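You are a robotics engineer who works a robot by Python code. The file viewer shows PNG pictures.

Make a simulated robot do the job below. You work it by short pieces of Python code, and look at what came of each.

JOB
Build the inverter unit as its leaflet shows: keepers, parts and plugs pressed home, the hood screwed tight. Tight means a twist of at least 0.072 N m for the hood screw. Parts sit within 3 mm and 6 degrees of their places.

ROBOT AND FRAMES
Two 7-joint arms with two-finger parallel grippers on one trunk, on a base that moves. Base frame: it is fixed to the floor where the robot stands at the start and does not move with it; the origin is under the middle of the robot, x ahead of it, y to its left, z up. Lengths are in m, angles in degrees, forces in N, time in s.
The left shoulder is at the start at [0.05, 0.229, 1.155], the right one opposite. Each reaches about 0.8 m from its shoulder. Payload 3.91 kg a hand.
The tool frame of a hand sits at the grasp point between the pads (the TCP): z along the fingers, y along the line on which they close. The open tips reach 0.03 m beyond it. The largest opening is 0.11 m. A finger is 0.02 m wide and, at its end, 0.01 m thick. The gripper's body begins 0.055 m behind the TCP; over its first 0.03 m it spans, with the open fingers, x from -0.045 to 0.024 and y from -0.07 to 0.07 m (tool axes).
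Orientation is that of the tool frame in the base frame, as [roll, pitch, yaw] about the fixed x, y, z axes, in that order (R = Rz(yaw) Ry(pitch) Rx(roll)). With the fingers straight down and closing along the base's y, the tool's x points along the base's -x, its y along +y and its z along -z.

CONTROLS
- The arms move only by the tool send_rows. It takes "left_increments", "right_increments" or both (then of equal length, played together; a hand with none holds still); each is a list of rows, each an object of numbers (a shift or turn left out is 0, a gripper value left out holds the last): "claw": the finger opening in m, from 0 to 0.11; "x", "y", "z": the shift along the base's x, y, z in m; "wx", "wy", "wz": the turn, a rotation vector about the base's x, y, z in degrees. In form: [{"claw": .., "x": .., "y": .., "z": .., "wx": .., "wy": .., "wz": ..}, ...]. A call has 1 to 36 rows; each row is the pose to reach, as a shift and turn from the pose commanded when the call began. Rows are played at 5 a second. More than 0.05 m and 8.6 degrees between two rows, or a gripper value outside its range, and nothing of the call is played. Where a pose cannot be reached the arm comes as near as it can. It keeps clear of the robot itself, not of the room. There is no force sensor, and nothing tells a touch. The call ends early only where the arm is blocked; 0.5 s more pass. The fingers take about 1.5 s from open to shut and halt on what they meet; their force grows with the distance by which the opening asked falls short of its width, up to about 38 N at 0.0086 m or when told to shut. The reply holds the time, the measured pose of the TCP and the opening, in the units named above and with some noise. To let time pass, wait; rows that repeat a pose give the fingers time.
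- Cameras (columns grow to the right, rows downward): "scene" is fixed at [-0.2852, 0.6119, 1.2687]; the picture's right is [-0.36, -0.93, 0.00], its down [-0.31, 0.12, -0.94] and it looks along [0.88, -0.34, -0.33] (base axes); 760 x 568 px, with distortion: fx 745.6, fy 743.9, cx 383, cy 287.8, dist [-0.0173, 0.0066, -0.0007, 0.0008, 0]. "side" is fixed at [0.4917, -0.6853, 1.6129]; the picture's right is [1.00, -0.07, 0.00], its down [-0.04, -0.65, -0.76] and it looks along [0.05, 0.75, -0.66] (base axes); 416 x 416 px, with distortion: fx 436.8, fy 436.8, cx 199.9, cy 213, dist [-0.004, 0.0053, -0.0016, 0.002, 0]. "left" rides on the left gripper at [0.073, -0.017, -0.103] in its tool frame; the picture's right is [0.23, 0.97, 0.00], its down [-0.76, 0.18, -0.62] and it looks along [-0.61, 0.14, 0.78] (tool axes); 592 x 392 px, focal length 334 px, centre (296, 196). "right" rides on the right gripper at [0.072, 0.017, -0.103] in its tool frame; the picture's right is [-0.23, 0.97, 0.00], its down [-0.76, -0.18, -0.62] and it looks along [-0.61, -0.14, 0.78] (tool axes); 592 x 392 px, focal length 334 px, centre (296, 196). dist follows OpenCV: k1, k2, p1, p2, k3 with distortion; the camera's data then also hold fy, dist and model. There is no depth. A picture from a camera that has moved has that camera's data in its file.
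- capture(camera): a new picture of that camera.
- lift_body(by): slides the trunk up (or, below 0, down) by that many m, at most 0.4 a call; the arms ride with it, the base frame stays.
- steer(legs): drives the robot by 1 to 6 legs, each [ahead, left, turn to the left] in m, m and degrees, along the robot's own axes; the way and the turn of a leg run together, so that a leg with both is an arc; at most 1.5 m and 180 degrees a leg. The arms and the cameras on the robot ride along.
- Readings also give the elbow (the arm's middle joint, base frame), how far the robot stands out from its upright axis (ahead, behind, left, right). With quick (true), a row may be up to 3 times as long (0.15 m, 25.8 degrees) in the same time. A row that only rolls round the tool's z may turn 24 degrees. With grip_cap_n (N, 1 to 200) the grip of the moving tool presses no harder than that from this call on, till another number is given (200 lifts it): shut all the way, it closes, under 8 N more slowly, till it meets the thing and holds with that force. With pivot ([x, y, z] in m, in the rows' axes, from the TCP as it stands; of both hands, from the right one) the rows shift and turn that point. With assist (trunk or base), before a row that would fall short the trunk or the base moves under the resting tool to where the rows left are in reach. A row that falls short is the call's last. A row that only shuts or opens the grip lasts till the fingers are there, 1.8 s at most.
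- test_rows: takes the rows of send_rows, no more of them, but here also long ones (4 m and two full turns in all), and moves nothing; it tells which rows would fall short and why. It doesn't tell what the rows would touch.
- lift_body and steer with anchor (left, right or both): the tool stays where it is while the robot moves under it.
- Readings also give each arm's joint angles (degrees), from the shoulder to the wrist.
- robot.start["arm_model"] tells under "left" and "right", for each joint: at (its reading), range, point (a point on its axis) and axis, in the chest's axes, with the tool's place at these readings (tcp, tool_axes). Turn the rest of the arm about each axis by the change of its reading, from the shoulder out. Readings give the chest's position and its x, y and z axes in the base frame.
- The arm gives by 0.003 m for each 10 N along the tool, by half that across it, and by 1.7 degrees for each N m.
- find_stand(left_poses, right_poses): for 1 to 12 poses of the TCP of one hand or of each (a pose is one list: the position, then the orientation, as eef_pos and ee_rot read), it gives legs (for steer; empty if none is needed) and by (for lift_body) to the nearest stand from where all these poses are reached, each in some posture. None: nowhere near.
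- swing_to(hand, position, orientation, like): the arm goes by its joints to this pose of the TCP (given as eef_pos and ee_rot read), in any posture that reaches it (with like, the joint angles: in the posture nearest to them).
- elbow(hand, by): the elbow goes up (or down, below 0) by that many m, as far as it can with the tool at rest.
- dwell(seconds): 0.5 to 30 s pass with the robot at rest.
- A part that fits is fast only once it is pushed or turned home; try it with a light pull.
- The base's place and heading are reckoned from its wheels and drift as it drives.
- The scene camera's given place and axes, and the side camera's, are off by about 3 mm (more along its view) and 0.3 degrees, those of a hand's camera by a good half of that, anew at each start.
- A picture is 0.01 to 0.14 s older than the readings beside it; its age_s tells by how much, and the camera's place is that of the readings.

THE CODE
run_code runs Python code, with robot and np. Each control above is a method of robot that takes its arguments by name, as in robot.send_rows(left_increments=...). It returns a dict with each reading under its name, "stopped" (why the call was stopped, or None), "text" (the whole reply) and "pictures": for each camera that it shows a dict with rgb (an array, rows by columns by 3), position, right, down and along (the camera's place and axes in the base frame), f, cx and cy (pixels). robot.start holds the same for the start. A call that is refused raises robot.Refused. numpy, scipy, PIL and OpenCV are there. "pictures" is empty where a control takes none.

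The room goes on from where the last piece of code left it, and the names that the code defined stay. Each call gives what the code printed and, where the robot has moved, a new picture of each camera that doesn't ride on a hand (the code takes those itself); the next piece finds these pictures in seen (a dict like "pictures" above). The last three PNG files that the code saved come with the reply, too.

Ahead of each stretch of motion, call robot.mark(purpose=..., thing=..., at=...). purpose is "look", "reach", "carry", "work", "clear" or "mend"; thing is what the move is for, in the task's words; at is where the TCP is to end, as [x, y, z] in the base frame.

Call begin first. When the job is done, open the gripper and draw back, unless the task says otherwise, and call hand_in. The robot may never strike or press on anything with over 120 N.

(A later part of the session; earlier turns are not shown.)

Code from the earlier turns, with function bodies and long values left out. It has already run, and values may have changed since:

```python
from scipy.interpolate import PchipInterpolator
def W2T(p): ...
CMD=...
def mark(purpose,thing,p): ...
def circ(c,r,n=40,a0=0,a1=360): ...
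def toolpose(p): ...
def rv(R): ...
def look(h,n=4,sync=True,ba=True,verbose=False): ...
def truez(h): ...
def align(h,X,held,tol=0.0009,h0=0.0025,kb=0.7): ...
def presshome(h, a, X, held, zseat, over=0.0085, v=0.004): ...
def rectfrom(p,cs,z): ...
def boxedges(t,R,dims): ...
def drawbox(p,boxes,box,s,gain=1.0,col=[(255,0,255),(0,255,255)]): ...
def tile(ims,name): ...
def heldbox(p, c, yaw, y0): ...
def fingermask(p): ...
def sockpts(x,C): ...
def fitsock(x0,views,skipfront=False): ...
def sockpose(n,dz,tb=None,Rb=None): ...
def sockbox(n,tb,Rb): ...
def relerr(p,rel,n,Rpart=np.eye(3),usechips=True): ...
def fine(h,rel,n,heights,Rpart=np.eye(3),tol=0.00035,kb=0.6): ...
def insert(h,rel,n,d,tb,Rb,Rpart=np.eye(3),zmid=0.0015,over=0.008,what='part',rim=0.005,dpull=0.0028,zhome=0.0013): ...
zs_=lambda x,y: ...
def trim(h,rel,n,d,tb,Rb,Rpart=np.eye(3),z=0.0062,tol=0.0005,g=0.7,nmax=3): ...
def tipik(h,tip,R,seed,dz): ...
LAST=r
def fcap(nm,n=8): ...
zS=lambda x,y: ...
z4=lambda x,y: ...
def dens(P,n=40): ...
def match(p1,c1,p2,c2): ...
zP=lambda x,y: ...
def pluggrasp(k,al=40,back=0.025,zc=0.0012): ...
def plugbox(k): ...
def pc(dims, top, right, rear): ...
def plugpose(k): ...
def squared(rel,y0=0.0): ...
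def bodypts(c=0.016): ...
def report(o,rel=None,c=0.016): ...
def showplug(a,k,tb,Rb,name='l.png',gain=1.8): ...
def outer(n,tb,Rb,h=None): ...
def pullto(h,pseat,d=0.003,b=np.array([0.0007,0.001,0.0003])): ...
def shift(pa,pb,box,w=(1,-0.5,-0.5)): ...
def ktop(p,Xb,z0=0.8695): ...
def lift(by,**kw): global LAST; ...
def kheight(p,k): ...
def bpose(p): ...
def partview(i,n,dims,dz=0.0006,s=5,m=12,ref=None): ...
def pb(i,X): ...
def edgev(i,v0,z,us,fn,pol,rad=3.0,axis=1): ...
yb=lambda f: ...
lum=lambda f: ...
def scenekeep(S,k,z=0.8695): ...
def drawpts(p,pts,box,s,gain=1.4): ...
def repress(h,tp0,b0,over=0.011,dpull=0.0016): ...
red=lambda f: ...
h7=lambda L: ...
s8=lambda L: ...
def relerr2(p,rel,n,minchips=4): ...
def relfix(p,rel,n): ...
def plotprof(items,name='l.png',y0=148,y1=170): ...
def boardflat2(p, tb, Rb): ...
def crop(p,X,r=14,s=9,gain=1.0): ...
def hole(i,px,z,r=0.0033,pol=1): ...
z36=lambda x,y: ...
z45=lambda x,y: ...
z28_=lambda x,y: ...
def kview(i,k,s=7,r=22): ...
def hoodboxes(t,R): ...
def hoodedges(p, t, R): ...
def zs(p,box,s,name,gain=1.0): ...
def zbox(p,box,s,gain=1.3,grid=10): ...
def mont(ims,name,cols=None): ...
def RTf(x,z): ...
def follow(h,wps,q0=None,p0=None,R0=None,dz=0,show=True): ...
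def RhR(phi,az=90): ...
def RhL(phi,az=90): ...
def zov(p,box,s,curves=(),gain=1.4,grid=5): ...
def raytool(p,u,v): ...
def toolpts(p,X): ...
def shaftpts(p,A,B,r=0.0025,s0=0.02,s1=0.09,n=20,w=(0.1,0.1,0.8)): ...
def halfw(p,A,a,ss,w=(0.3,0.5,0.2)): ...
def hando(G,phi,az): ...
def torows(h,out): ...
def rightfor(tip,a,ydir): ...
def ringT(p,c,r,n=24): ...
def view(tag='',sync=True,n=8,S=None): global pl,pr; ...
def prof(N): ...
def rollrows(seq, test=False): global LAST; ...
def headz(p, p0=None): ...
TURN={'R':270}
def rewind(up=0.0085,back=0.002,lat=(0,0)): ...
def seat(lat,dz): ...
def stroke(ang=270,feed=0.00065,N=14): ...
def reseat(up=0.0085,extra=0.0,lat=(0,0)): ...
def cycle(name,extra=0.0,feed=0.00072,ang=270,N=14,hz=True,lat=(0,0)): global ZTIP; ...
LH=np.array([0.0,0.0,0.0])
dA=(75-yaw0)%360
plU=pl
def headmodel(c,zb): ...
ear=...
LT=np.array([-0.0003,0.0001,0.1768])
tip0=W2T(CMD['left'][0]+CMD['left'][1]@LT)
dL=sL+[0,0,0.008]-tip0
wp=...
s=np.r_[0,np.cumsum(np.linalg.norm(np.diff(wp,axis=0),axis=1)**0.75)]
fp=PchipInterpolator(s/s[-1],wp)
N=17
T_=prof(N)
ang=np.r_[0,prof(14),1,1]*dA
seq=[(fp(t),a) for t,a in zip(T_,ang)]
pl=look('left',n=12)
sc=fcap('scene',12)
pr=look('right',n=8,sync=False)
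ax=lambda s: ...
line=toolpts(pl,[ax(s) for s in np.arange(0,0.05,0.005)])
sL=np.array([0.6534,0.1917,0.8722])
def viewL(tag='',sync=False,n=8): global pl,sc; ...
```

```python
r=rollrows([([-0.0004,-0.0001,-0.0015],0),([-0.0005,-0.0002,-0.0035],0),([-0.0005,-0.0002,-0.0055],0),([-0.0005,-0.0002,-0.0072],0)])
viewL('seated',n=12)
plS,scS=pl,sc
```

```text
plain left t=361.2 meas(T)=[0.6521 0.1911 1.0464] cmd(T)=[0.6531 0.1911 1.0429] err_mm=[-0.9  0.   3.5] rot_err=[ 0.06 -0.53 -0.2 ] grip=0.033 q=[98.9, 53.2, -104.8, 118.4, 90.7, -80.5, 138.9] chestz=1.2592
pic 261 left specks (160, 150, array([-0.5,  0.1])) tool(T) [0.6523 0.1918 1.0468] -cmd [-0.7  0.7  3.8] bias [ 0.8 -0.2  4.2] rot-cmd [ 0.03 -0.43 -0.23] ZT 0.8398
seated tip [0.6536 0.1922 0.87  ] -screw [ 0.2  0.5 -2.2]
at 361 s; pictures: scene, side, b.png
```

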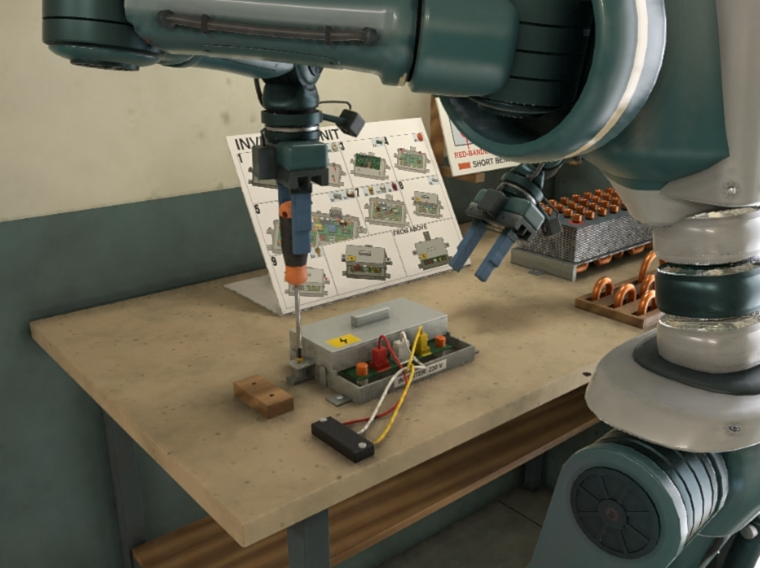

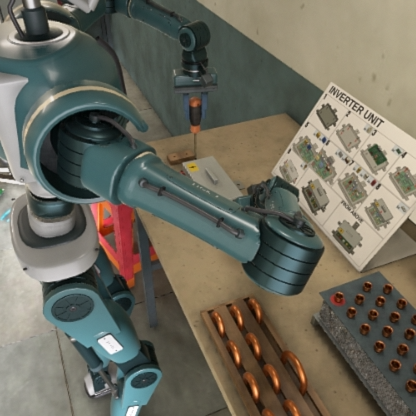

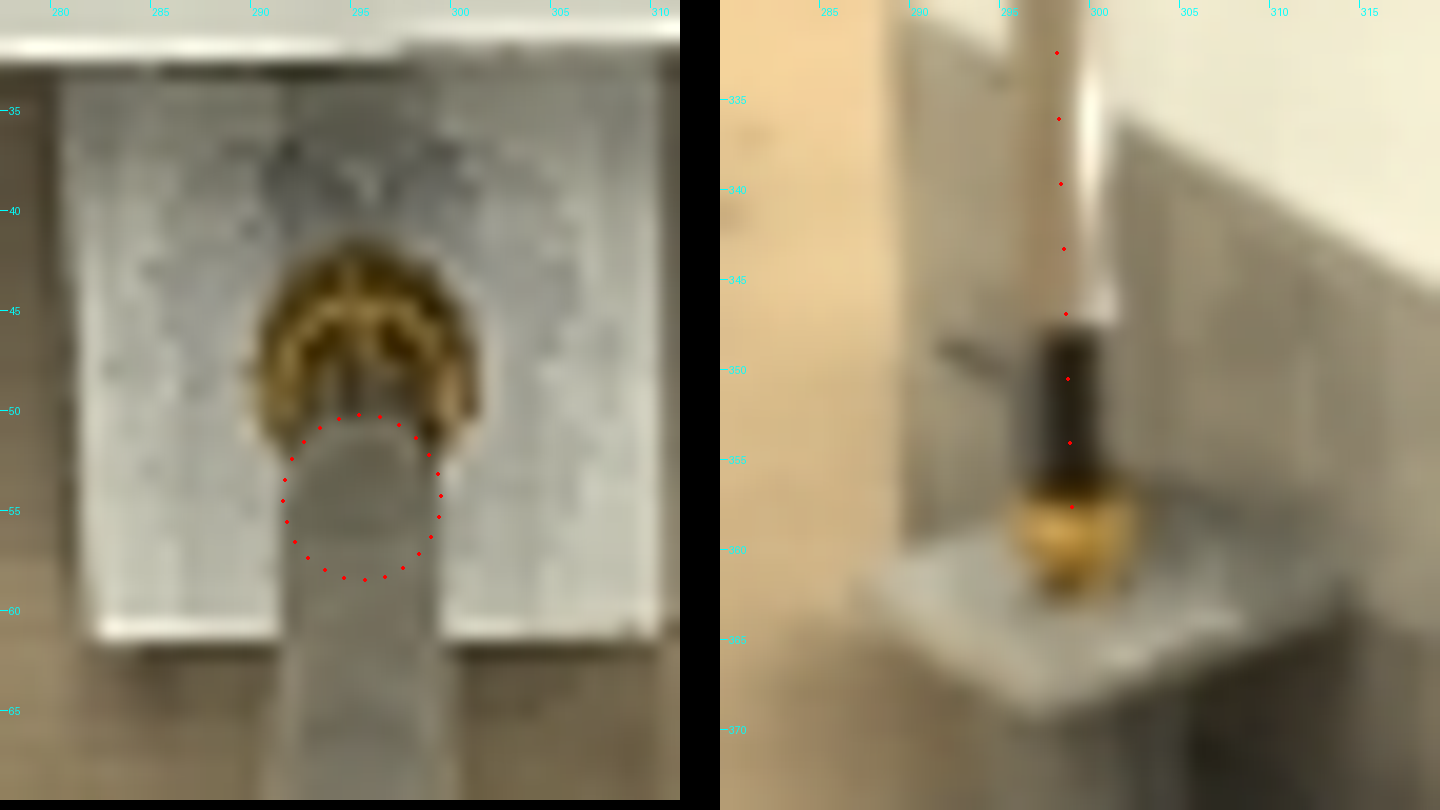

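```python
r=rollrows(stroke(270,0.0005,15)); TURN['L']=270
viewL('after',n=12)
def headL(sc):
    return shift(scS,sc,(294,354,305,364),w=(1,0,-1)).round(2),shift(scS,sc,(294,341,304,354),w=(0.3,0.5,0.2)).round(2)
print(headL(sc),'in hand',shift(plS,pl,(270,80,325,110)))
```

```text
plain left t=364.8 meas(T)=[0.6519 0.1931 1.0457] cmd(T)=[0.6534 0.1914 1.0424] err_mm=[-1.5  1.7  3.3] rot_err=[ 0.18 -0.46 -0.4 ] grip=0.033 q=[98.1, 53.2, -104.4, 118.4, 90.1, -80.6, -131.1] chestz=1.2593
pic 262 left specks (95, 83, array([-0., -1.])) tool(T) [0.6524 0.1919 1.0453] -cmd [-1.   0.5  2.9] bias [ 0.6 -0.4  3.2] rot-cmd [ 0.06 -0.45 -0.4 ] ZT 0.8398
after tip [0.6534 0.1921 0.8685] -screw [ 0.   0.4 -3.7]
(array([0.  , 0.15]), array([0.21, 1.06])) in hand [-0.43  0.08]
at 365 s; pictures: scene, side, b.png
```

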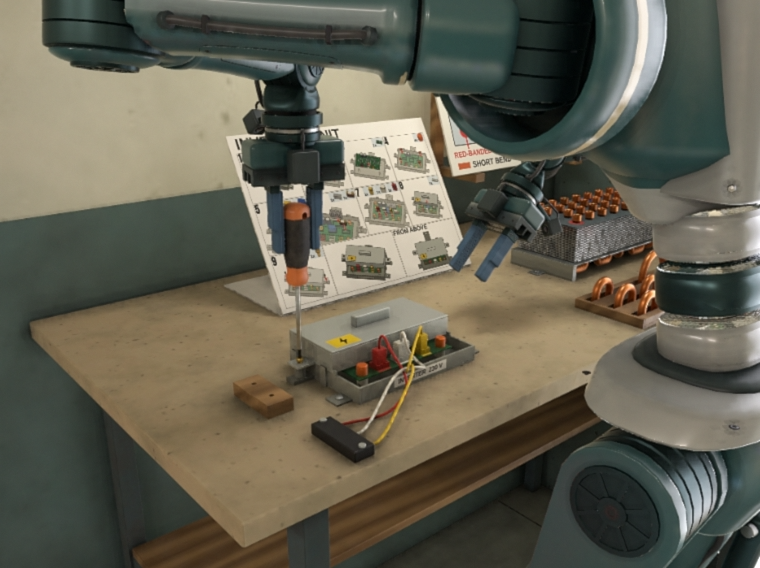

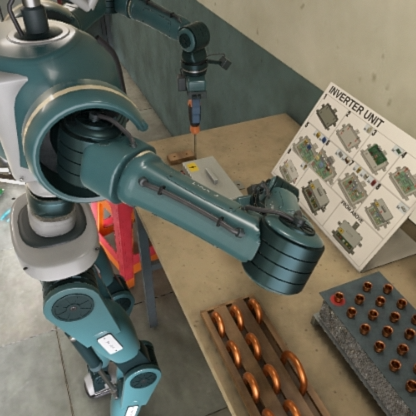

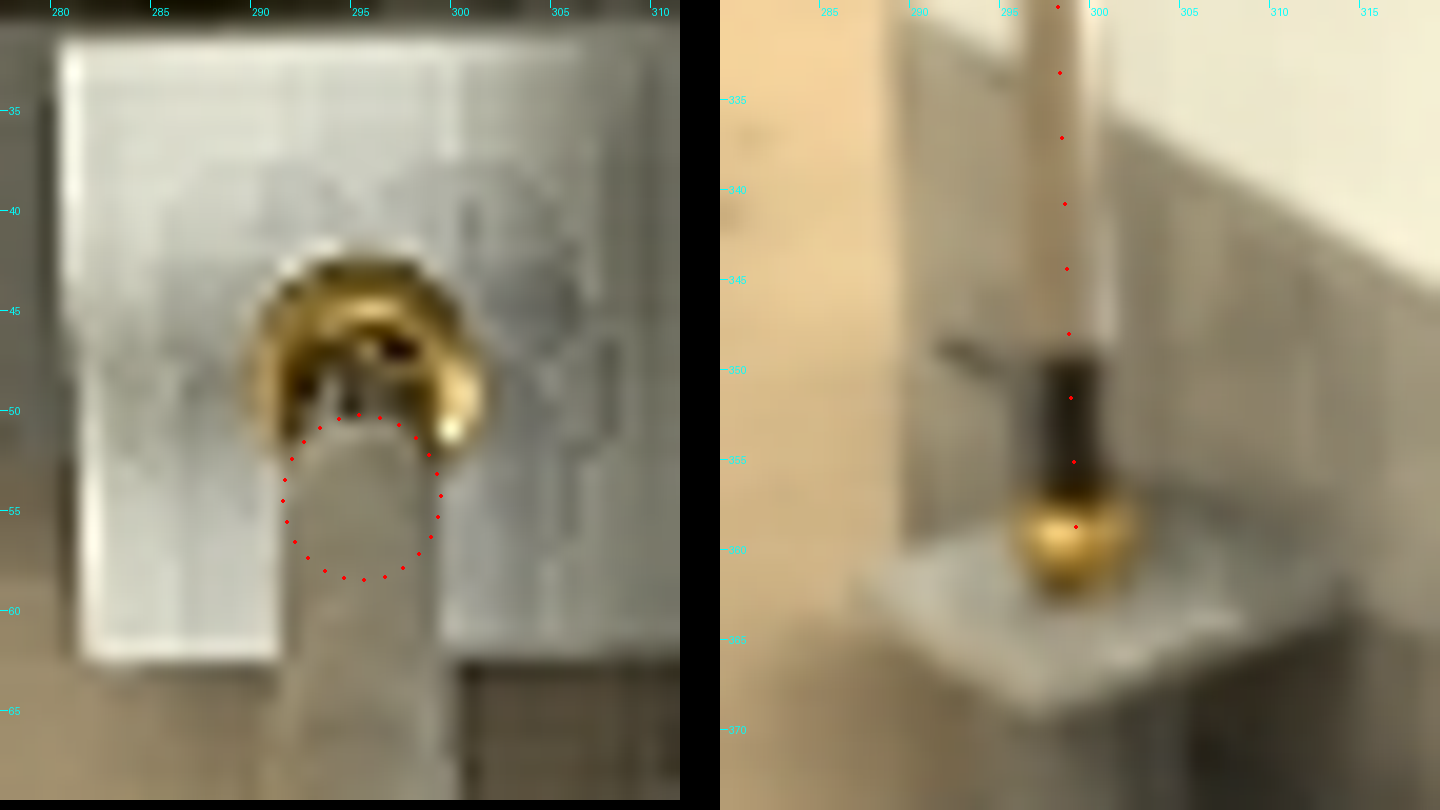

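```python
ZTIP=toolpts(pl,LT)[0][2]
def cycleL(extra=0.0,feed=0.0006,ang=270,N=14,lat=(0,0)):
    global ZTIP
    rollrows(reseat(extra=extra,lat=lat))
    viewL('seated'); z=toolpts(pl,LT)[0][2]; print(headL(sc))
    if z-ZTIP>0.0007: print('NOT SEATED',z-ZTIP); return False
    rollrows(stroke(ang,feed,N)); TURN['L']+=ang
    viewL('after'); ZTIP=toolpts(pl,LT)[0][2]
    print(TURN,headL(sc),'in hand',shift(plS,pl,(270,80,325,110)),shift(plS,pl,(262,155,305,190)))
    return True
ok=cycleL(lat=(-0.0002,0))
if ok: ok=cycleL()
```

```text
plain left t=368.6 meas(T)=[0.6519 0.1916 1.0495] cmd(T)=[0.6529 0.1911 1.0424] err_mm=[-1.   0.5  7.1] rot_err=[ 0.12  0.07 -0.2 ] grip=0.033 q=[101.0, 52.6, -107.1, 118.2, 92.1, -79.7, 138.8] chestz=1.2579
pic 263 left specks (166, 107, array([-1.6, -1.5])) tool(T) [0.6511 0.1911 1.0484] -cmd [-1.7 -0.   5.9] bias [-0.2 -0.9  6.3] rot-cmd [ 0.02  0.15 -0.19] ZT 0.8398
seated tip [0.6506 0.1914 0.8716] -screw [-2.8 -0.3 -0.6]
(array([-0.19, -0.16]), array([ 1.32, -0.12]))
NOT SEATED 0.0030605321002571406
at 369 s; pictures: scene, side, b.png
```

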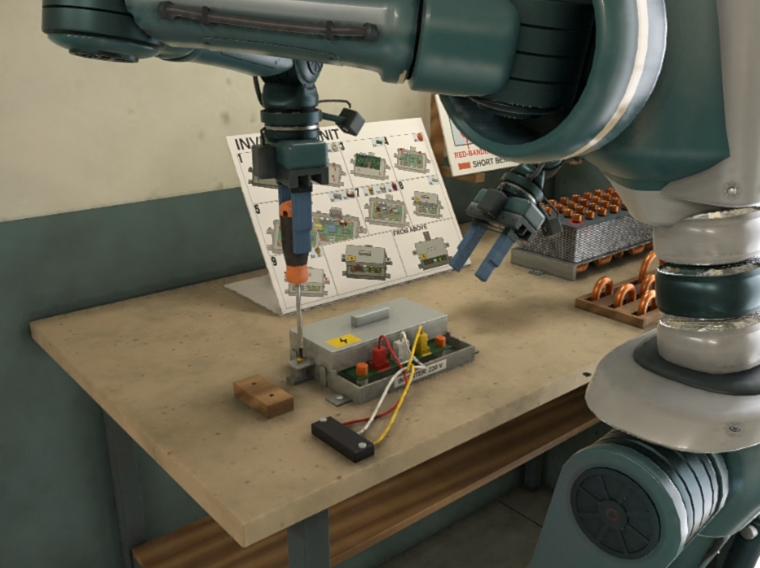

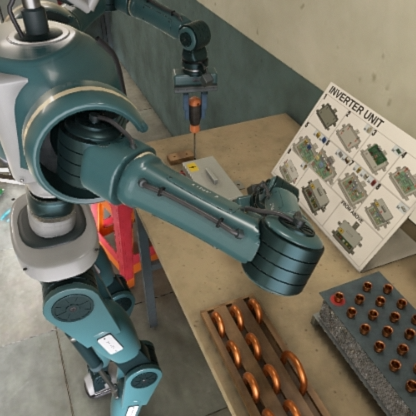

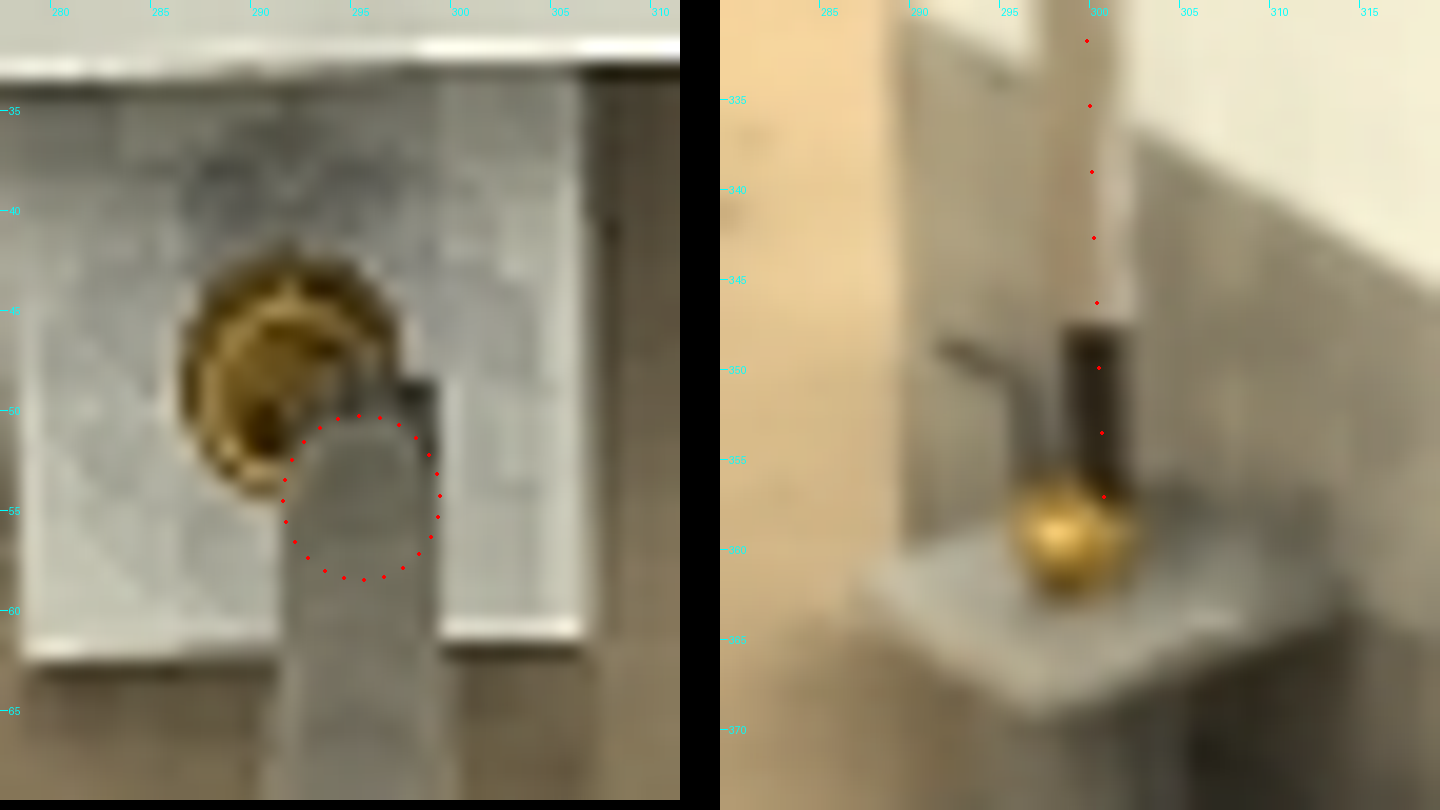

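```python
mark('mend','hood screw',sL+[0,0,0.173])
r=rollrows([([0,0,0.0045],0),([0.0008,0.0002,0.0078],0),([0.0021,0.0005,0.0078],0)])
viewL('lifted')
```

```text
plain left t=369.6 meas(T)=[0.6525 0.1915 1.0504] cmd(T)=[0.655  0.1916 1.0502] err_mm=[-2.5 -0.1  0.2] rot_err=[-0.24  0.27 -0.3 ] grip=0.033 q=[101.2, 52.8, -106.7, 117.8, 92.7, -79.9, 138.0] chestz=1.257
pic 264 left specks (160, 153, array([-0.2,  0.6])) tool(T) [0.6534 0.1918 1.0506] -cmd [-1.6  0.2  0.4] bias [-0.  -0.7  0.7] rot-cmd [-0.23  0.27 -0.41] ZT 0.8398
lifted tip [0.6525 0.1914 0.8738] -screw [-0.9 -0.3  1.6]
at 370 s; pictures: scene, side, b.png
```

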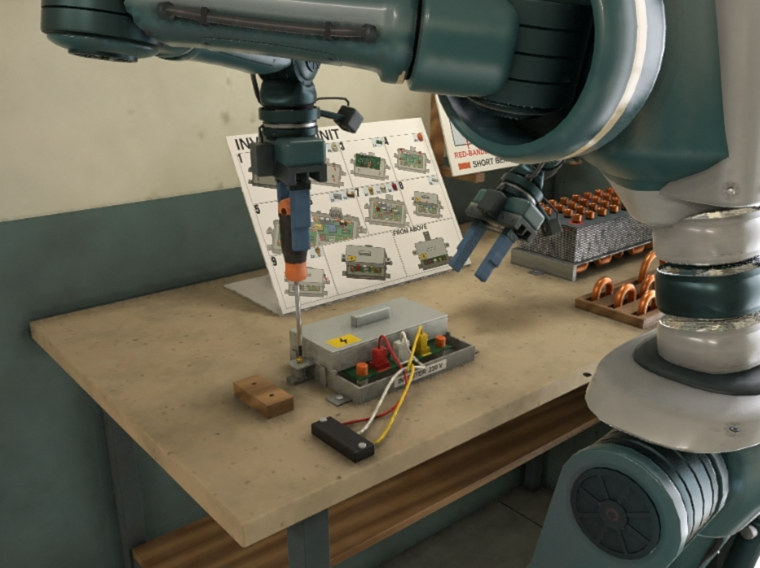

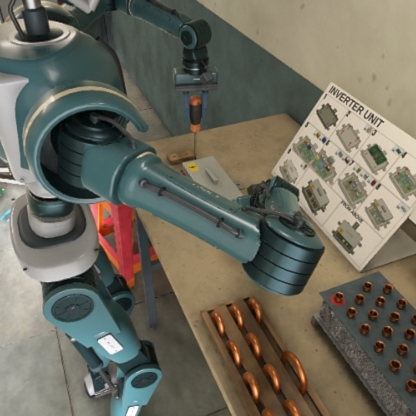

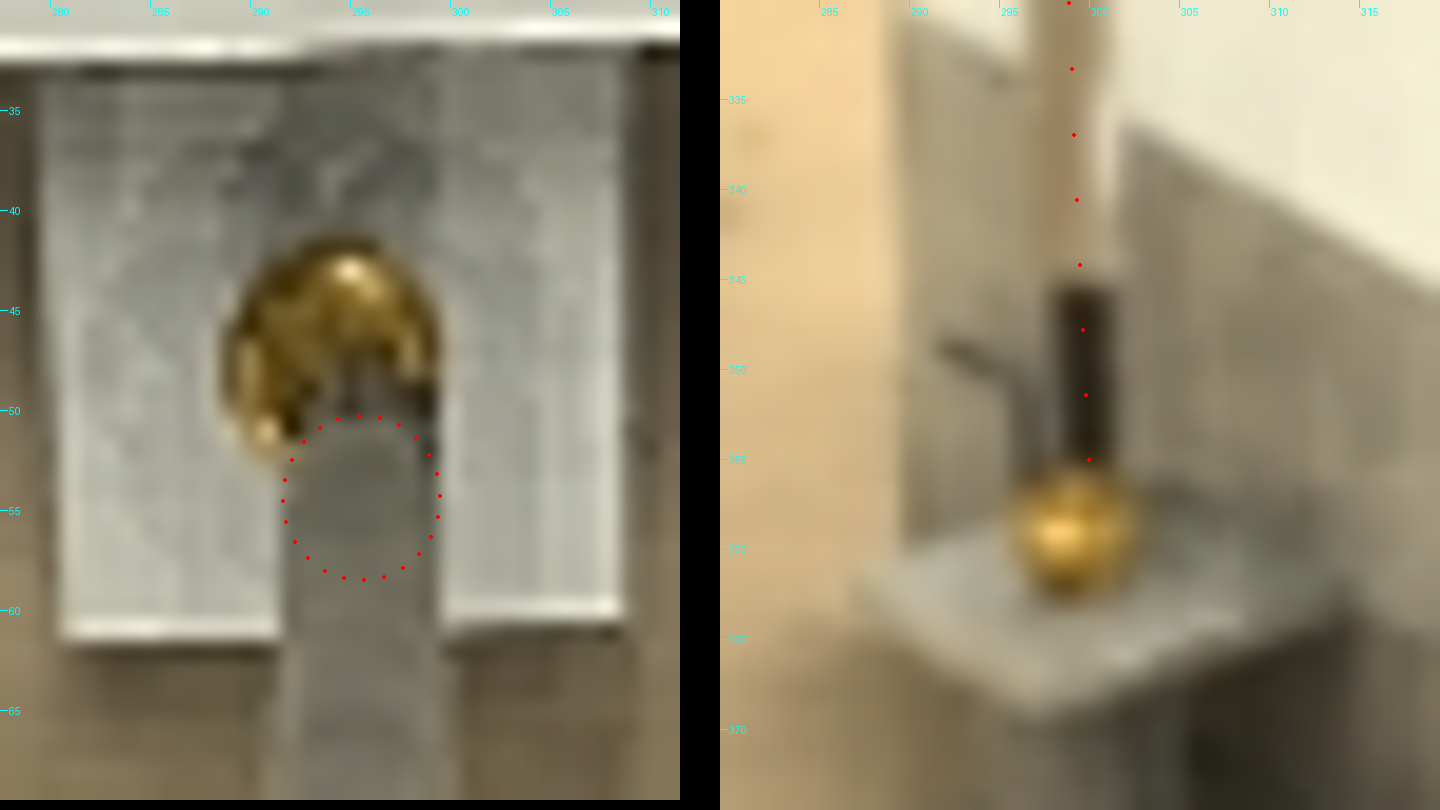

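```python
sL=np.array([0.6534,0.1920,0.8717])
mark('work','hood screw',sL+[0,0,0.171])
def seatL(gain=0.45,press=0.0028):
    tipW=toolpts(pl,LT)[0]; e=(sL-tipW)[:2]*gain; dz=ZTIP-press-tipW[2]
    rollrows([([e[0],e[1],dz*0.18],0),([e[0],e[1],dz*0.55],0),([e[0],e[1],dz],0)])
    viewL('seated'); z=toolpts(pl,LT)[0][2]; print(headL(sc),'z-ZTIP',round((z-ZTIP)*1000,2))
    return z-ZTIP<0.0007
def strokeL(ang=270,feed=0.0006,N=14):
    global ZTIP
    rollrows(stroke(ang,feed,N)); TURN['L']+=ang
    viewL('after'); ZTIP=toolpts(pl,LT)[0][2]
    print(TURN,headL(sc),'in hand',shift(plS,pl,(270,80,325,110)),shift(plS,pl,(262,155,305,190)))
def backL():
    rollrows(rewind(0.0088,0.0012)); viewL('above')
if seatL():
    strokeL(); backL()
```

```text
plain left t=370.7 meas(T)=[0.653  0.192  1.0445] cmd(T)=[0.6554 0.1919 1.0421] err_mm=[-2.4  0.1  2.4] rot_err=[-0.1   0.03 -0.6 ] grip=0.033 q=[100.5, 52.6, -106.9, 117.7, 91.8, -79.4, 138.2] chestz=1.2571
pic 265 left specks (162, 151, array([-0.1,  0. ])) tool(T) [0.6537 0.192  1.0454] -cmd [-1.7  0.2  3.2] bias [-0.1 -0.7  3.5] rot-cmd [-0.1   0.03 -0.46] ZT 0.8398
seated tip [0.6536 0.192  0.8686] -screw [ 0.2  0.  -3.1]
(array([0.11, 0.14]), array([0.02, 0.99])) z-ZTIP 0.04
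plain left t=374.0 meas(T)=[0.6549 0.1924 1.0442] cmd(T)=[0.6557 0.1922 1.0415] err_mm=[-0.7  0.2  2.7] rot_err=[-0.02  0.32 -0.1 ] grip=0.033 q=[99.0, 52.6, -105.6, 117.2, 91.3, -80.1, -131.7] chestz=1.2588
pic 266 left specks (93, 87, array([-1. , -0.7])) tool(T) [0.6551 0.1922 1.0446] -cmd [-0.6 -0.   3. ] bias [ 1.  -0.9  3.4] rot-cmd [-0.06  0.35 -0.07] ZT 0.8398
after tip [0.6537 0.192  0.8678] -screw [ 0.3 -0.  -3.9]
{'R': 1620, 'L': 540} (array([0.21, 0.42]), array([0.12, 1.29])) in hand [-0.48  0.14] [-0.36  0.15]
plain left t=377.8 meas(T)=[0.6544 0.1914 1.0487] cmd(T)=[0.6554 0.1919 1.0491] err_mm=[-1.  -0.5 -0.4] rot_err=[-0.26  0.17 -0.  ] grip=0.033 q=[100.3, 52.7, -106.6, 117.5, 91.9, -79.6, 138.4] chestz=1.2614
pic 267 left specks (165, 149, array([0.1, 1. ])) tool(T) [0.6544 0.1923 1.049 ] -cmd [-0.9  0.4 -0.2] bias [ 0.6 -0.5  0.2] rot-cmd [-0.21  0.17 -0.08] ZT 0.8398
above tip [0.6539 0.1919 0.8722] -screw [ 0.5 -0.1  0.5]
at 378 s; pictures: scene, side, b.png
```

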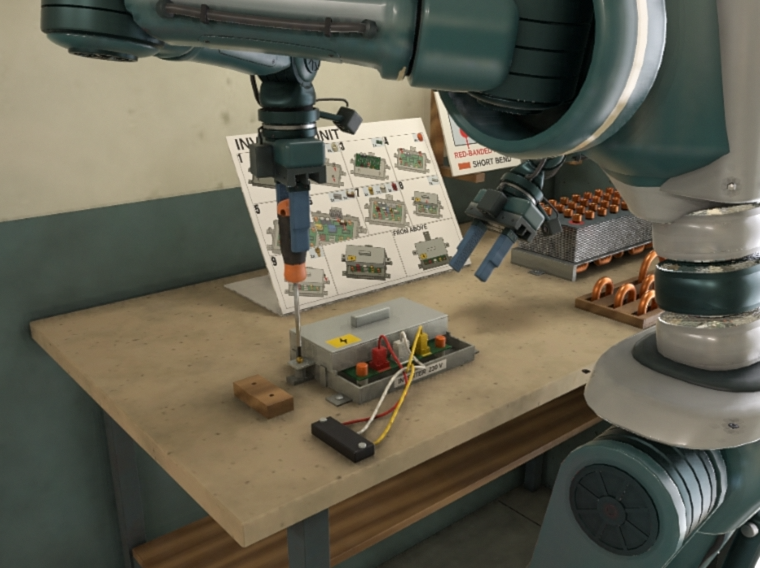

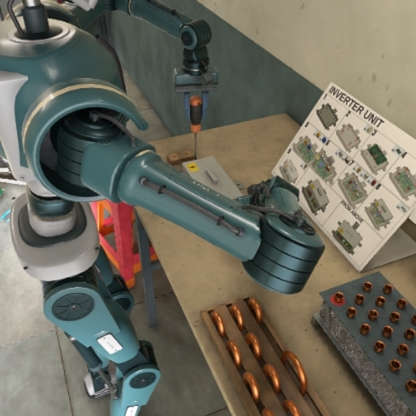

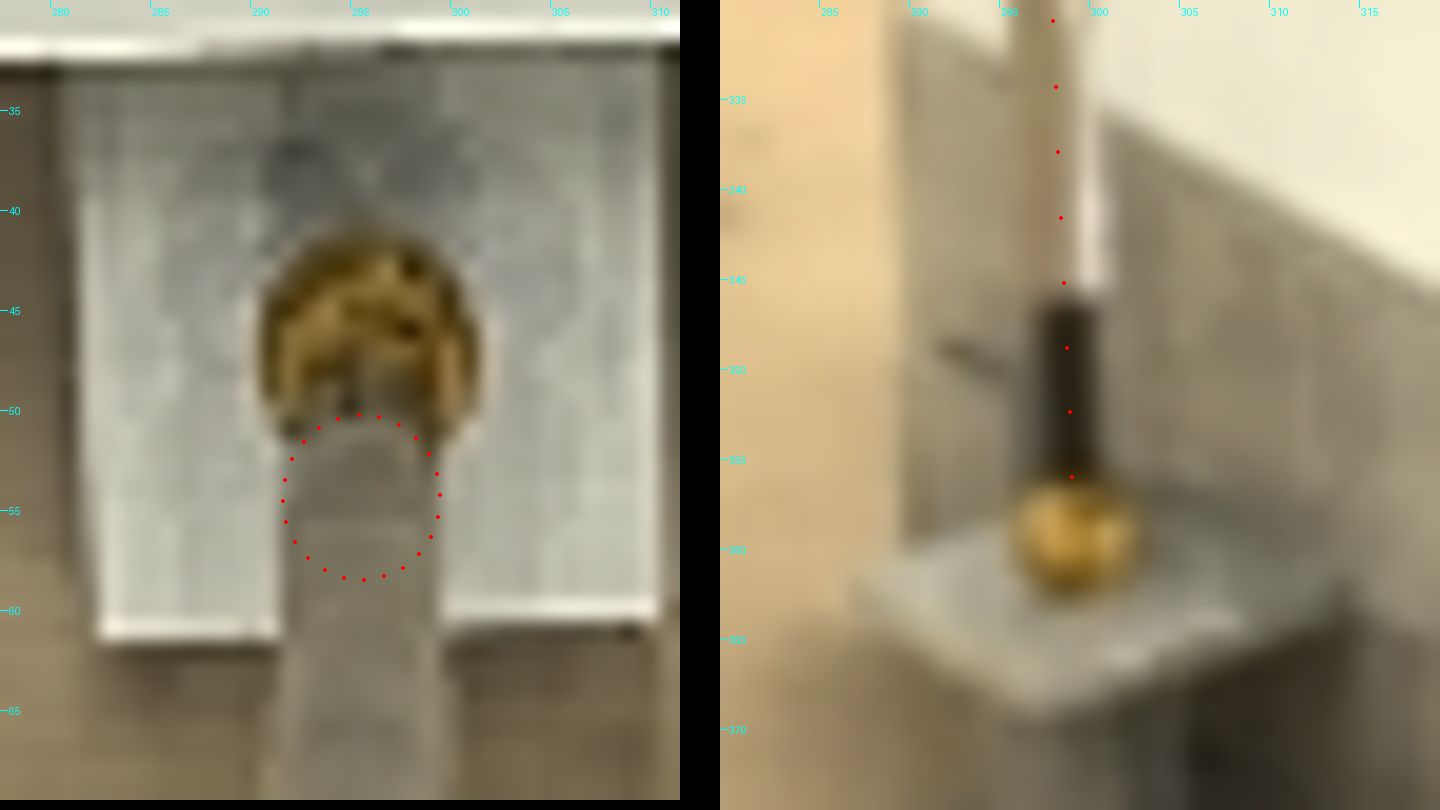

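```python
def centred():
    for k in range(3):
        e=(sL-toolpts(pl,LT)[0])[:2]
        if np.linalg.norm(e)<0.0014: return True
        rollrows([([e[0]*0.5,e[1]*0.5,0.0004],0),([e[0]*0.8,e[1]*0.8,0.0],0)]); viewL('trim')
    return False
for k in range(3):
    if not centred(): print('not centred'); break
    if not seatL(): print('not seated'); break
    strokeL()
    lag=W2T(np.degrees(rv(toolpose(pl)[1]@CMD['left'][1].T)))[2]
    if lag>0.35: print('LAG',lag); break
    backL()
```

```text
plain left t=378.5 meas(T)=[0.6545 0.1929 1.0439] cmd(T)=[0.6551 0.1919 1.042 ] err_mm=[-0.7  1.   1.9] rot_err=[-0.19  0.05 -0.  ] grip=0.033 q=[99.8, 52.8, -106.8, 117.7, 91.2, -79.1, 138.5] chestz=1.2614
pic 268 left specks (159, 152, array([-1.2, -0.2])) tool(T) [0.6539 0.1926 1.0447] -cmd [-1.2  0.7  2.8] bias [ 0.4 -0.2  3.1] rot-cmd [-0.23  0.12 -0.04] ZT 0.8398
seated tip [0.6536 0.1922 0.8679] -screw [ 0.2  0.2 -3.8]
(array([0.21, 0.42]), array([-0.05,  1.54])) z-ZTIP 0.12
plain left t=381.7 meas(T)=[0.6531 0.1911 1.0441] cmd(T)=[0.6554 0.1922 1.0414] err_mm=[-2.3 -1.1  2.7] rot_err=[-0.07  0.12 -0.3 ] grip=0.033 q=[99.4, 52.6, -106.5, 117.4, 91.2, -79.4, -131.7] chestz=1.2623
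pic 269 left specks (94, 90, array([0. , 0.9])) tool(T) [0.6545 0.192  1.0441] -cmd [-1.  -0.3  2.8] bias [ 0.6 -1.2  3.1] rot-cmd [-0.04  0.13 -0.27] ZT 0.8398
after tip [0.6537 0.1918 0.8673] -screw [ 0.3 -0.2 -4.4]
{'R': 1620, 'L': 810} (array([0.21, 0.66]), array([0.14, 1.62])) in hand [-0.5   0.18] [-0.32  0.12]
plain left t=385.2 meas(T)=[0.6533 0.1929 1.0484] cmd(T)=[0.6551 0.1919 1.049 ] err_mm=[-1.8  1.  -0.6] rot_err=[-0.26  0.17 -0.2 ] grip=0.033 q=[102.0, 52.5, -108.5, 117.6, 92.6, -78.6, 138.1] chestz=1.2589
pic 270 left specks (165, 155, array([ 1. , -0.6])) tool(T) [0.6545 0.1925 1.049 ] -cmd [-0.6  0.6  0.1] bias [ 0.9 -0.3  0.4] rot-cmd [-0.22  0.07 -0.35] ZT 0.8398
above tip [0.6543 0.1921 0.8722] -screw [0.9 0.1 0.5]
plain left t=386.0 meas(T)=[0.6522 0.1925 1.044 ] cmd(T)=[0.6547 0.1918 1.0413] err_mm=[-2.6  0.6  2.7] rot_err=[-0.12 -0.07 -0.1 ] grip=0.033 q=[101.4, 52.3, -108.8, 117.7, 91.7, -78.2, 138.6] chestz=1.2602
pic 271 left specks (158, 154, array([0.5, 0.3])) tool(T) [0.6534 0.192  1.0442] -cmd [-1.3  0.1  2.9] bias [ 0.2 -0.8  3.2] rot-cmd [-0.02 -0.07 -0.19] ZT 0.8398
seated tip [0.6536 0.1922 0.8674] -screw [ 0.2  0.2 -4.3]
(array([0.21, 0.69]), array([-0.07,  1.8 ])) z-ZTIP 0.04
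plain left t=389.2 meas(T)=[0.6526 0.1923 1.0446] cmd(T)=[0.655  0.1922 1.0407] err_mm=[-2.5  0.2  3.9] rot_err=[ 0.14 -0.25 -0.3 ] grip=0.033 q=[100.8, 52.5, -108.1, 118.1, 91.1, -78.4, -131.1] chestz=1.2601
pic 272 left specks (89, 81, array([-0. , -0.9])) tool(T) [0.653  0.1917 1.0436] -cmd [-2.  -0.4  2.9] bias [-0.4 -1.3  3.3] rot-cmd [ 0.03 -0.28 -0.17] ZT 0.8398
after tip [0.6536 0.1918 0.8668] -screw [ 0.2 -0.2 -4.9]
{'R': 1620, 'L': 1080} (array([0.26, 1.27]), array([0.41, 2.17])) in hand [-0.5   0.23] [-0.33  0.13]
plain left t=392.8 meas(T)=[0.653  0.1911 1.0492] cmd(T)=[0.6547 0.1918 1.0483] err_mm=[-1.7 -0.7  0.9] rot_err=[-0.39  0.1  -0.3 ] grip=0.033 q=[104.9, 52.0, -111.6, 117.8, 93.9, -77.0, 138.0] chestz=1.258
pic 273 left specks (168, 158, array([0.2, 1.8])) tool(T) [0.6535 0.192  1.0486] -cmd [-1.2  0.2  0.3] bias [ 0.4 -0.7  0.6] rot-cmd [-0.26  0.18 -0.32] ZT 0.8398
above tip [0.653  0.1915 0.8718] -screw [-0.4 -0.5  0.1]
plain left t=393.6 meas(T)=[0.652  0.1915 1.043 ] cmd(T)=[0.6549 0.192  1.0406] err_mm=[-3.  -0.6  2.4] rot_err=[-0.22 -0.04 -0.2 ] grip=0.033 q=[104.3, 51.9, -111.9, 117.8, 93.1, -76.5, 138.3] chestz=1.2581
pic 274 left specks (156, 152, array([0.4, 0.5])) tool(T) [0.6534 0.1921 1.0435] -cmd [-1.5  0.1  3. ] bias [ 0.1 -0.8  3.3] rot-cmd [-0.18 -0.02 -0.28] ZT 0.8398
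seated tip [0.6535 0.1919 0.8667] -screw [ 0.1 -0.1 -5. ]
(array([0.26, 1.25]), array([0.11, 1.89])) z-ZTIP -0.11
plain left t=396.9 meas(T)=[0.6528 0.1923 1.0429] cmd(T)=[0.6552 0.1924 1.04  ] err_mm=[-2.5 -0.1  2.9] rot_err=[-0.03 -0.1  -0.2 ] grip=0.033 q=[102.0, 52.3, -109.4, 117.8, 91.9, -77.8, -131.4] chestz=1.2584
pic 275 left specks (86, 81, array([-0.1, -0.6])) tool(T) [0.6539 0.1922 1.0428] -cmd [-1.3 -0.2  2.9] bias [ 0.2 -1.1  3.2] rot-cmd [-0.06 -0.06 -0.14] ZT 0.8398
after tip [0.6538 0.192  0.866 ] -screw [ 0.4 -0.  -5.7]
{'R': 1620, 'L': 1350} (array([0.19, 1.51]), array([0.25, 2.45])) in hand [-0.5   0.25] [-0.38  0.12]
plain left t=400.5 meas(T)=[0.6528 0.193  1.0475] cmd(T)=[0.6549 0.192  1.0476] err_mm=[-2.1  0.9 -0.1] rot_err=[-0.32 -0.02 -0.4 ] grip=0.033 q=[104.9, 51.8, -112.5, 117.7, 93.5, -76.2, 137.9] chestz=1.2622
pic 276 left specks (171, 164, array([0.7, 0.3])) tool(T) [0.654  0.1928 1.048 ] -cmd [-1.   0.7  0.5] bias [ 0.6 -0.2  0.8] rot-cmd [-0.25  0.1  -0.37] ZT 0.8398
above tip [0.6536 0.1923 0.8712] -screw [ 0.2  0.3 -0.5]
at 400 s; pictures: scene, side, b.png
```

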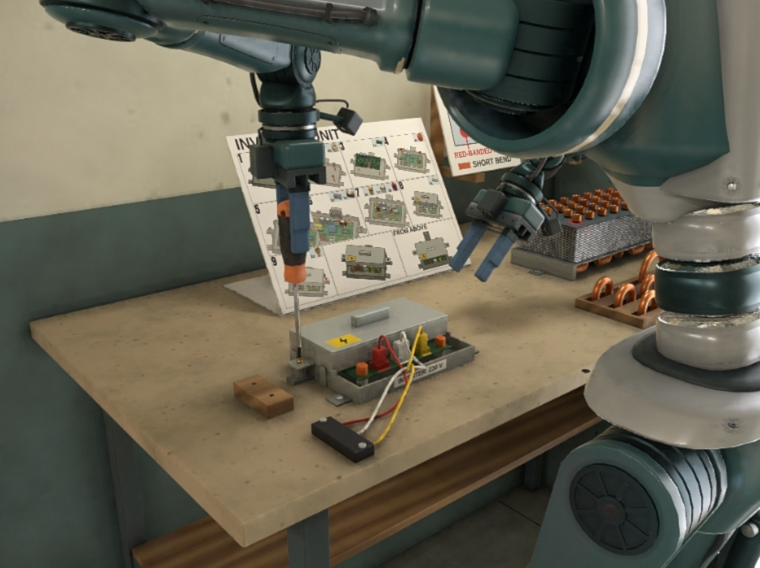

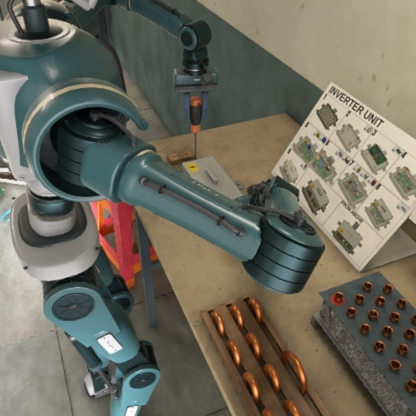

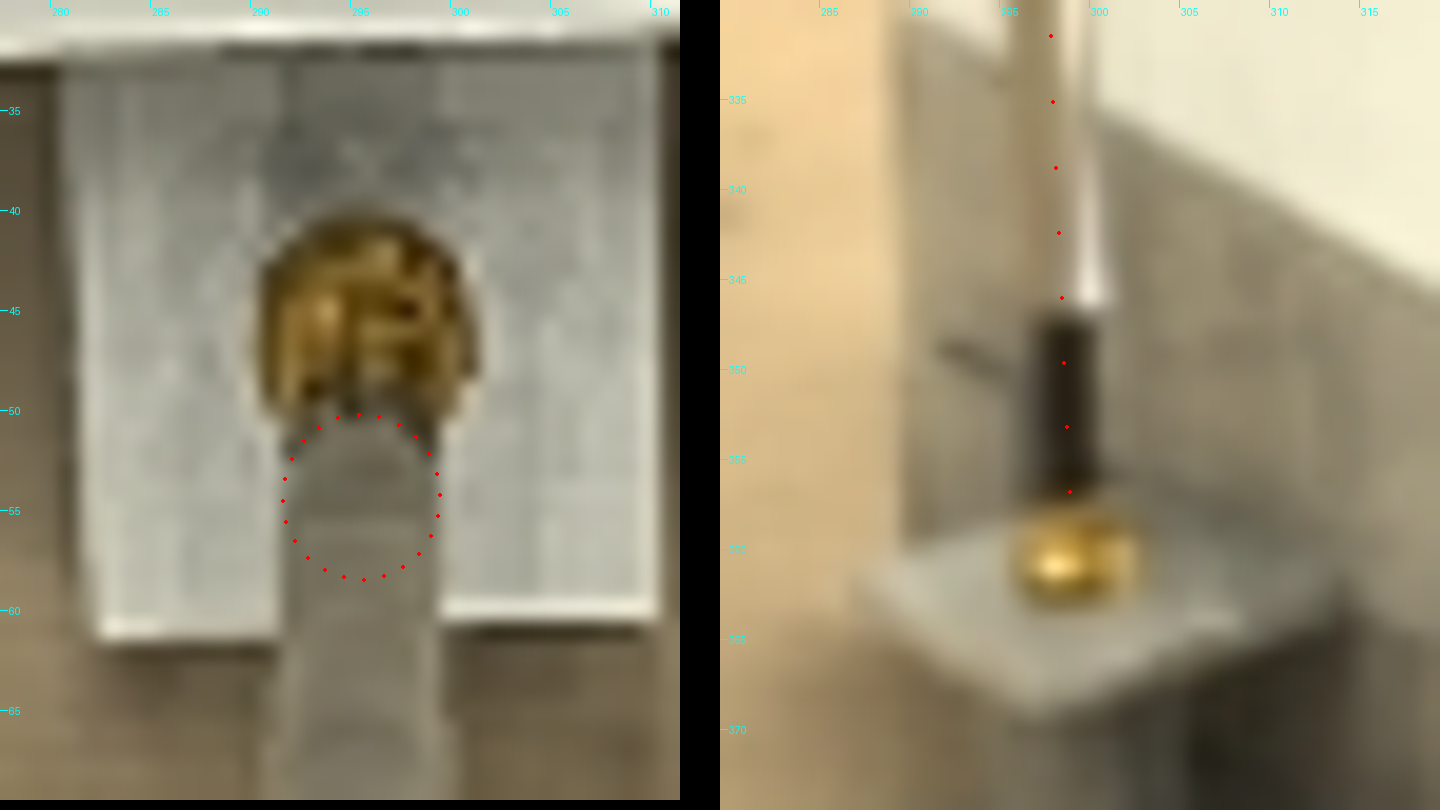

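```python
def lagnow():
    return float(W2T(np.degrees(rv(toolpose(pl)[1]@CMD['left'][1].T)))[2])
assert centred() and seatL()
plT=pl; LOG=[(TURN['L'],lagnow(),toolpts(pl,LT)[0][2])]; done=0
for step in (60,45,45,30,30,30,30):
    N=max(2,int(np.ceil(step/15)))
    rollrows([([0,0,-0.0008*step/360*t],-step*t) for t in np.arange(1,N+1)/N]); TURN['L']+=step; done+=step
    viewL('step'); s_=shift(plT,pl,(262,155,305,190))
    LOG.append((TURN['L'],round(lagnow(),2),round(toolpts(pl,LT)[0][2],4),s_.round(2),LAST['left_joint angles'][6])); print(LOG[-1])
    if lagnow()>0.3 or abs(s_[0])>1.0: break
```

```text
plain left t=401.5 meas(T)=[0.6522 0.1927 1.0436] cmd(T)=[0.6548 0.1919 1.0396] err_mm=[-2.7  0.8  4. ] rot_err=[-0.1   0.03 -0.3 ] grip=0.033 q=[104.2, 51.7, -112.7, 117.8, 92.5, -75.7, 138.3] chestz=1.2602
pic 277 left specks (162, 158, array([ 0.2, -0.5])) tool(T) [0.6532 0.1921 1.043 ] -cmd [-1.6  0.2  3.4] bias [-0.1 -0.7  3.8] rot-cmd [-0.15 -0.11 -0.35] ZT 0.8398
seated tip [0.6535 0.1919 0.8662] -screw [ 0.1 -0.1 -5.5]
(array([0.32, 1.52]), array([0.02, 2.61])) z-ZTIP 0.16
plain left t=402.6 meas(T)=[0.652  0.1925 1.0435] cmd(T)=[0.6545 0.192  1.0394] err_mm=[-2.5  0.5  4.1] rot_err=[-0.1  -0.03 -0.1 ] grip=0.033 q=[104.0, 51.9, -111.7, 118.0, 92.7, -76.6, 78.7] chestz=1.2565
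pic 278 left specks (104, 90, array([ 0.6, -0.2])) tool(T) [0.6528 0.1921 1.0428] -cmd [-1.8  0.   3.4] bias [-0.2 -0.9  3.7] rot-cmd [-0.1  -0.15 -0.03] ZT 0.8398
step tip [0.6535 0.1919 0.866 ] -screw [ 0.1 -0.1 -5.7]
(1410, -0.03, np.float64(0.866), array([-1.26,  0.14]), 78.7)
at 403 s; pictures: scene, side, b.png
```

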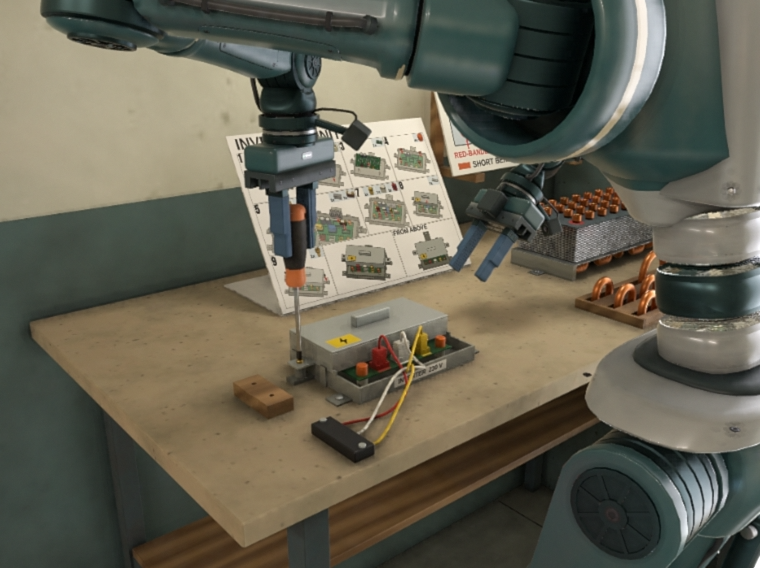

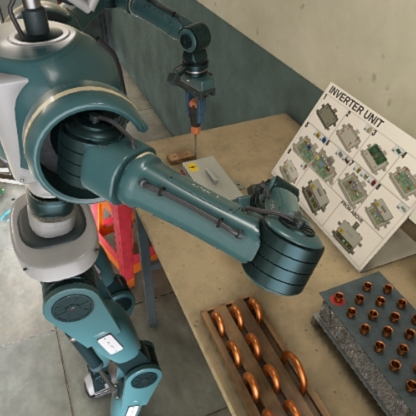

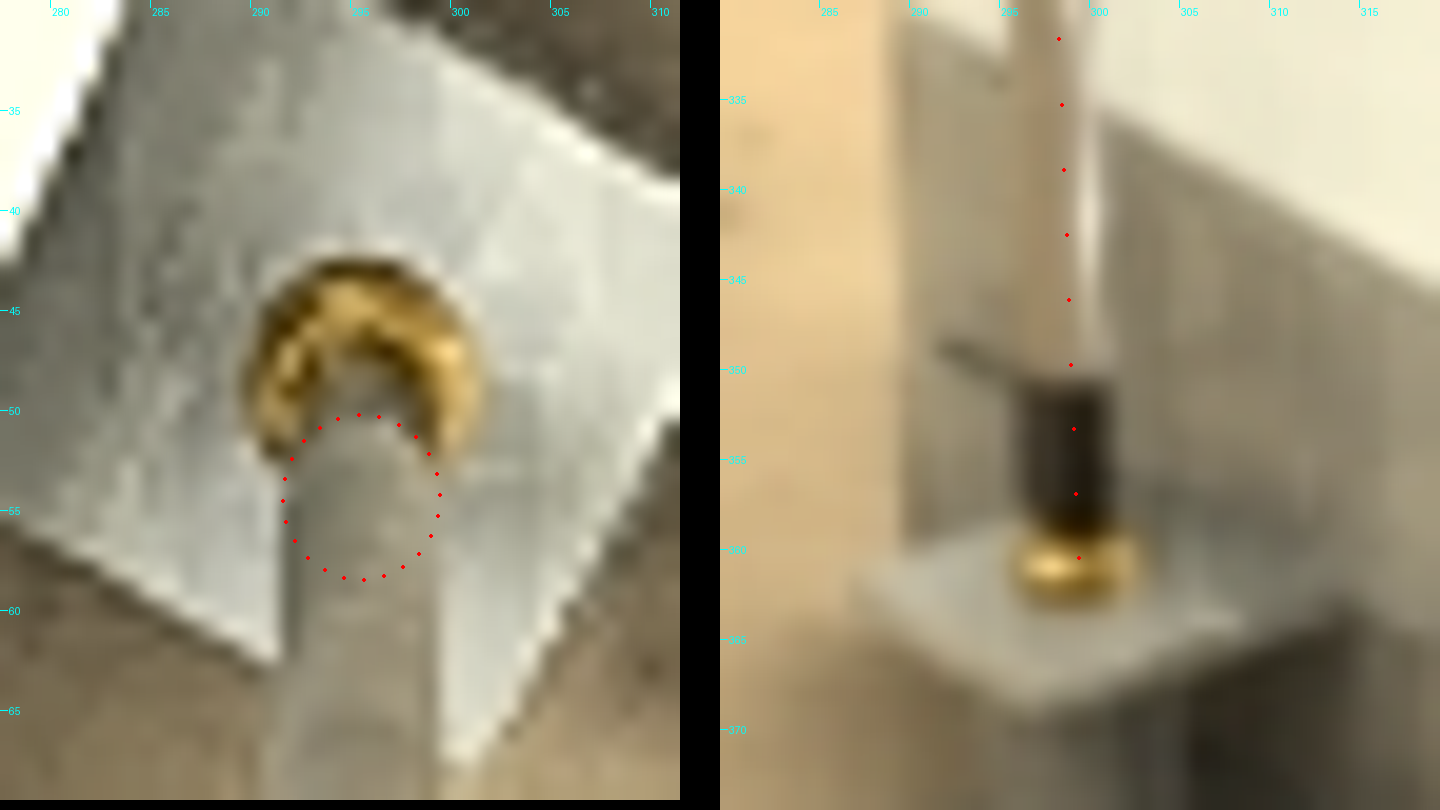

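```python
mont([zbox(plT,(255,150,315,195),12,1.2,5),zbox(pl,(255,150,315,195),12,1.2,5)],'a.png')
print(shift(plT,pl,(262,155,305,190),w=(1,0,0)),shift(plT,pl,(265,78,325,105)))
```

```text
[-0.36  0.07] [-0.23 -0.02]
at 403 s; pictures: a.png
```

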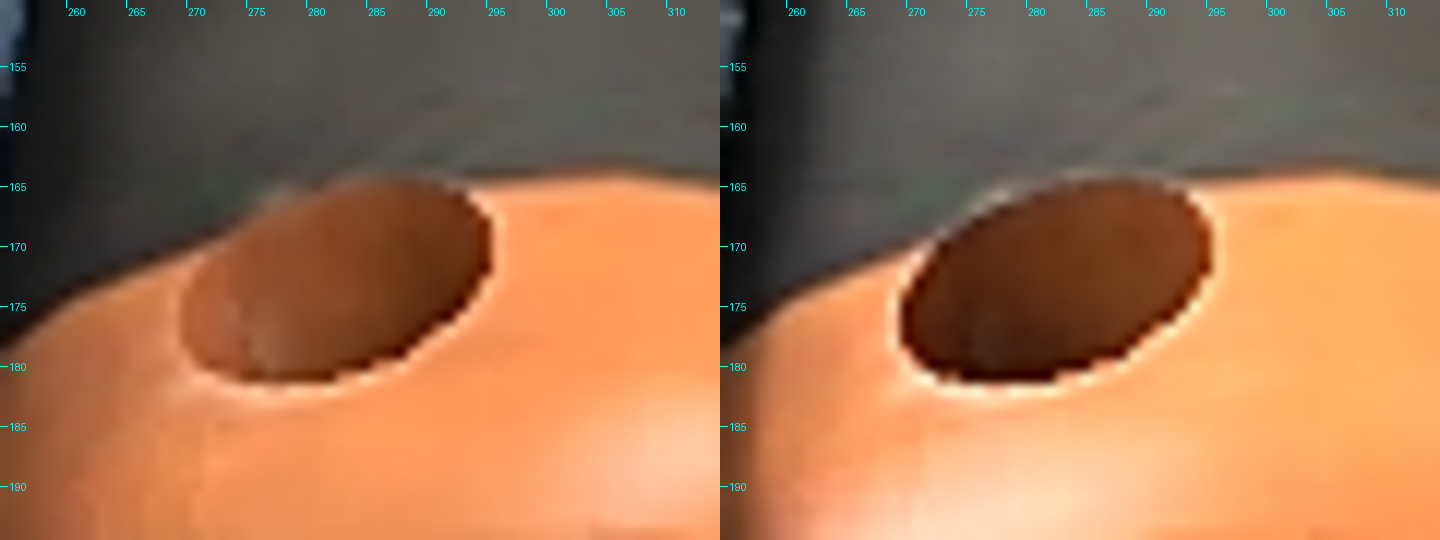

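```python
for step in (45,45,30,30,30,30):
    N=max(2,int(np.ceil(step/15)))
    rollrows([([0,0,-0.0006*step/360*t],-step*t) for t in np.arange(1,N+1)/N]); TURN['L']+=step; done+=step
    viewL('step'); s_=shift(plT,pl,(262,155,305,190),w=(1,0,0))
    LOG.append((TURN['L'],round(lagnow(),2),round(toolpts(pl,LT)[0][2],4),s_.round(2),LAST['left_joint angles'][6])); print(LOG[-1])
    if lagnow()>0.4 or abs(s_[0])>1.5: break
```

```text
plain left t=403.7 meas(T)=[0.6527 0.1908 1.0432] cmd(T)=[0.6545 0.1923 1.0394] err_mm=[-1.8 -1.5  3.8] rot_err=[ 0.17 -0.1  -0.1 ] grip=0.033 q=[104.4, 51.6, -112.0, 118.0, 92.8, -76.5, 33.9] chestz=1.2563
pic 279 left specks (148, 139, array([ 0.1, -0.5])) tool(T) [0.6528 0.1915 1.0428] -cmd [-1.7 -0.7  3.5] bias [-0.1 -1.6  3.8] rot-cmd [ 0.15 -0.1  -0.11] ZT 0.8398
step tip [0.6535 0.1919 0.866 ] -screw [ 0.1 -0.1 -5.7]
(1455, -0.11, np.float64(0.866), array([-0.12,  0.  ]), 33.9)
plain left t=404.6 meas(T)=[0.6528 0.1919 1.0429] cmd(T)=[0.6546 0.1925 1.0393] err_mm=[-1.8 -0.6  3.6] rot_err=[-0.04 -0.22  0.7 ] grip=0.033 q=[103.2, 52.0, -111.3, 118.0, 92.1, -76.6, -10.5] chestz=1.2599
pic 280 left specks (190, 93, array([-0.5,  0.3])) tool(T) [0.6528 0.1928 1.0427] -cmd [-1.9  0.3  3.5] bias [-0.3 -0.6  3.8] rot-cmd [-0.11 -0.16  0.87] ZT 0.8398
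step tip [0.6534 0.1922 0.8659] -screw [ 0.   0.2 -5.8]
(1500, 0.87, np.float64(0.8659), array([-0.1 , -0.01]), -10.5)
at 405 s; pictures: scene, side, b.png
```

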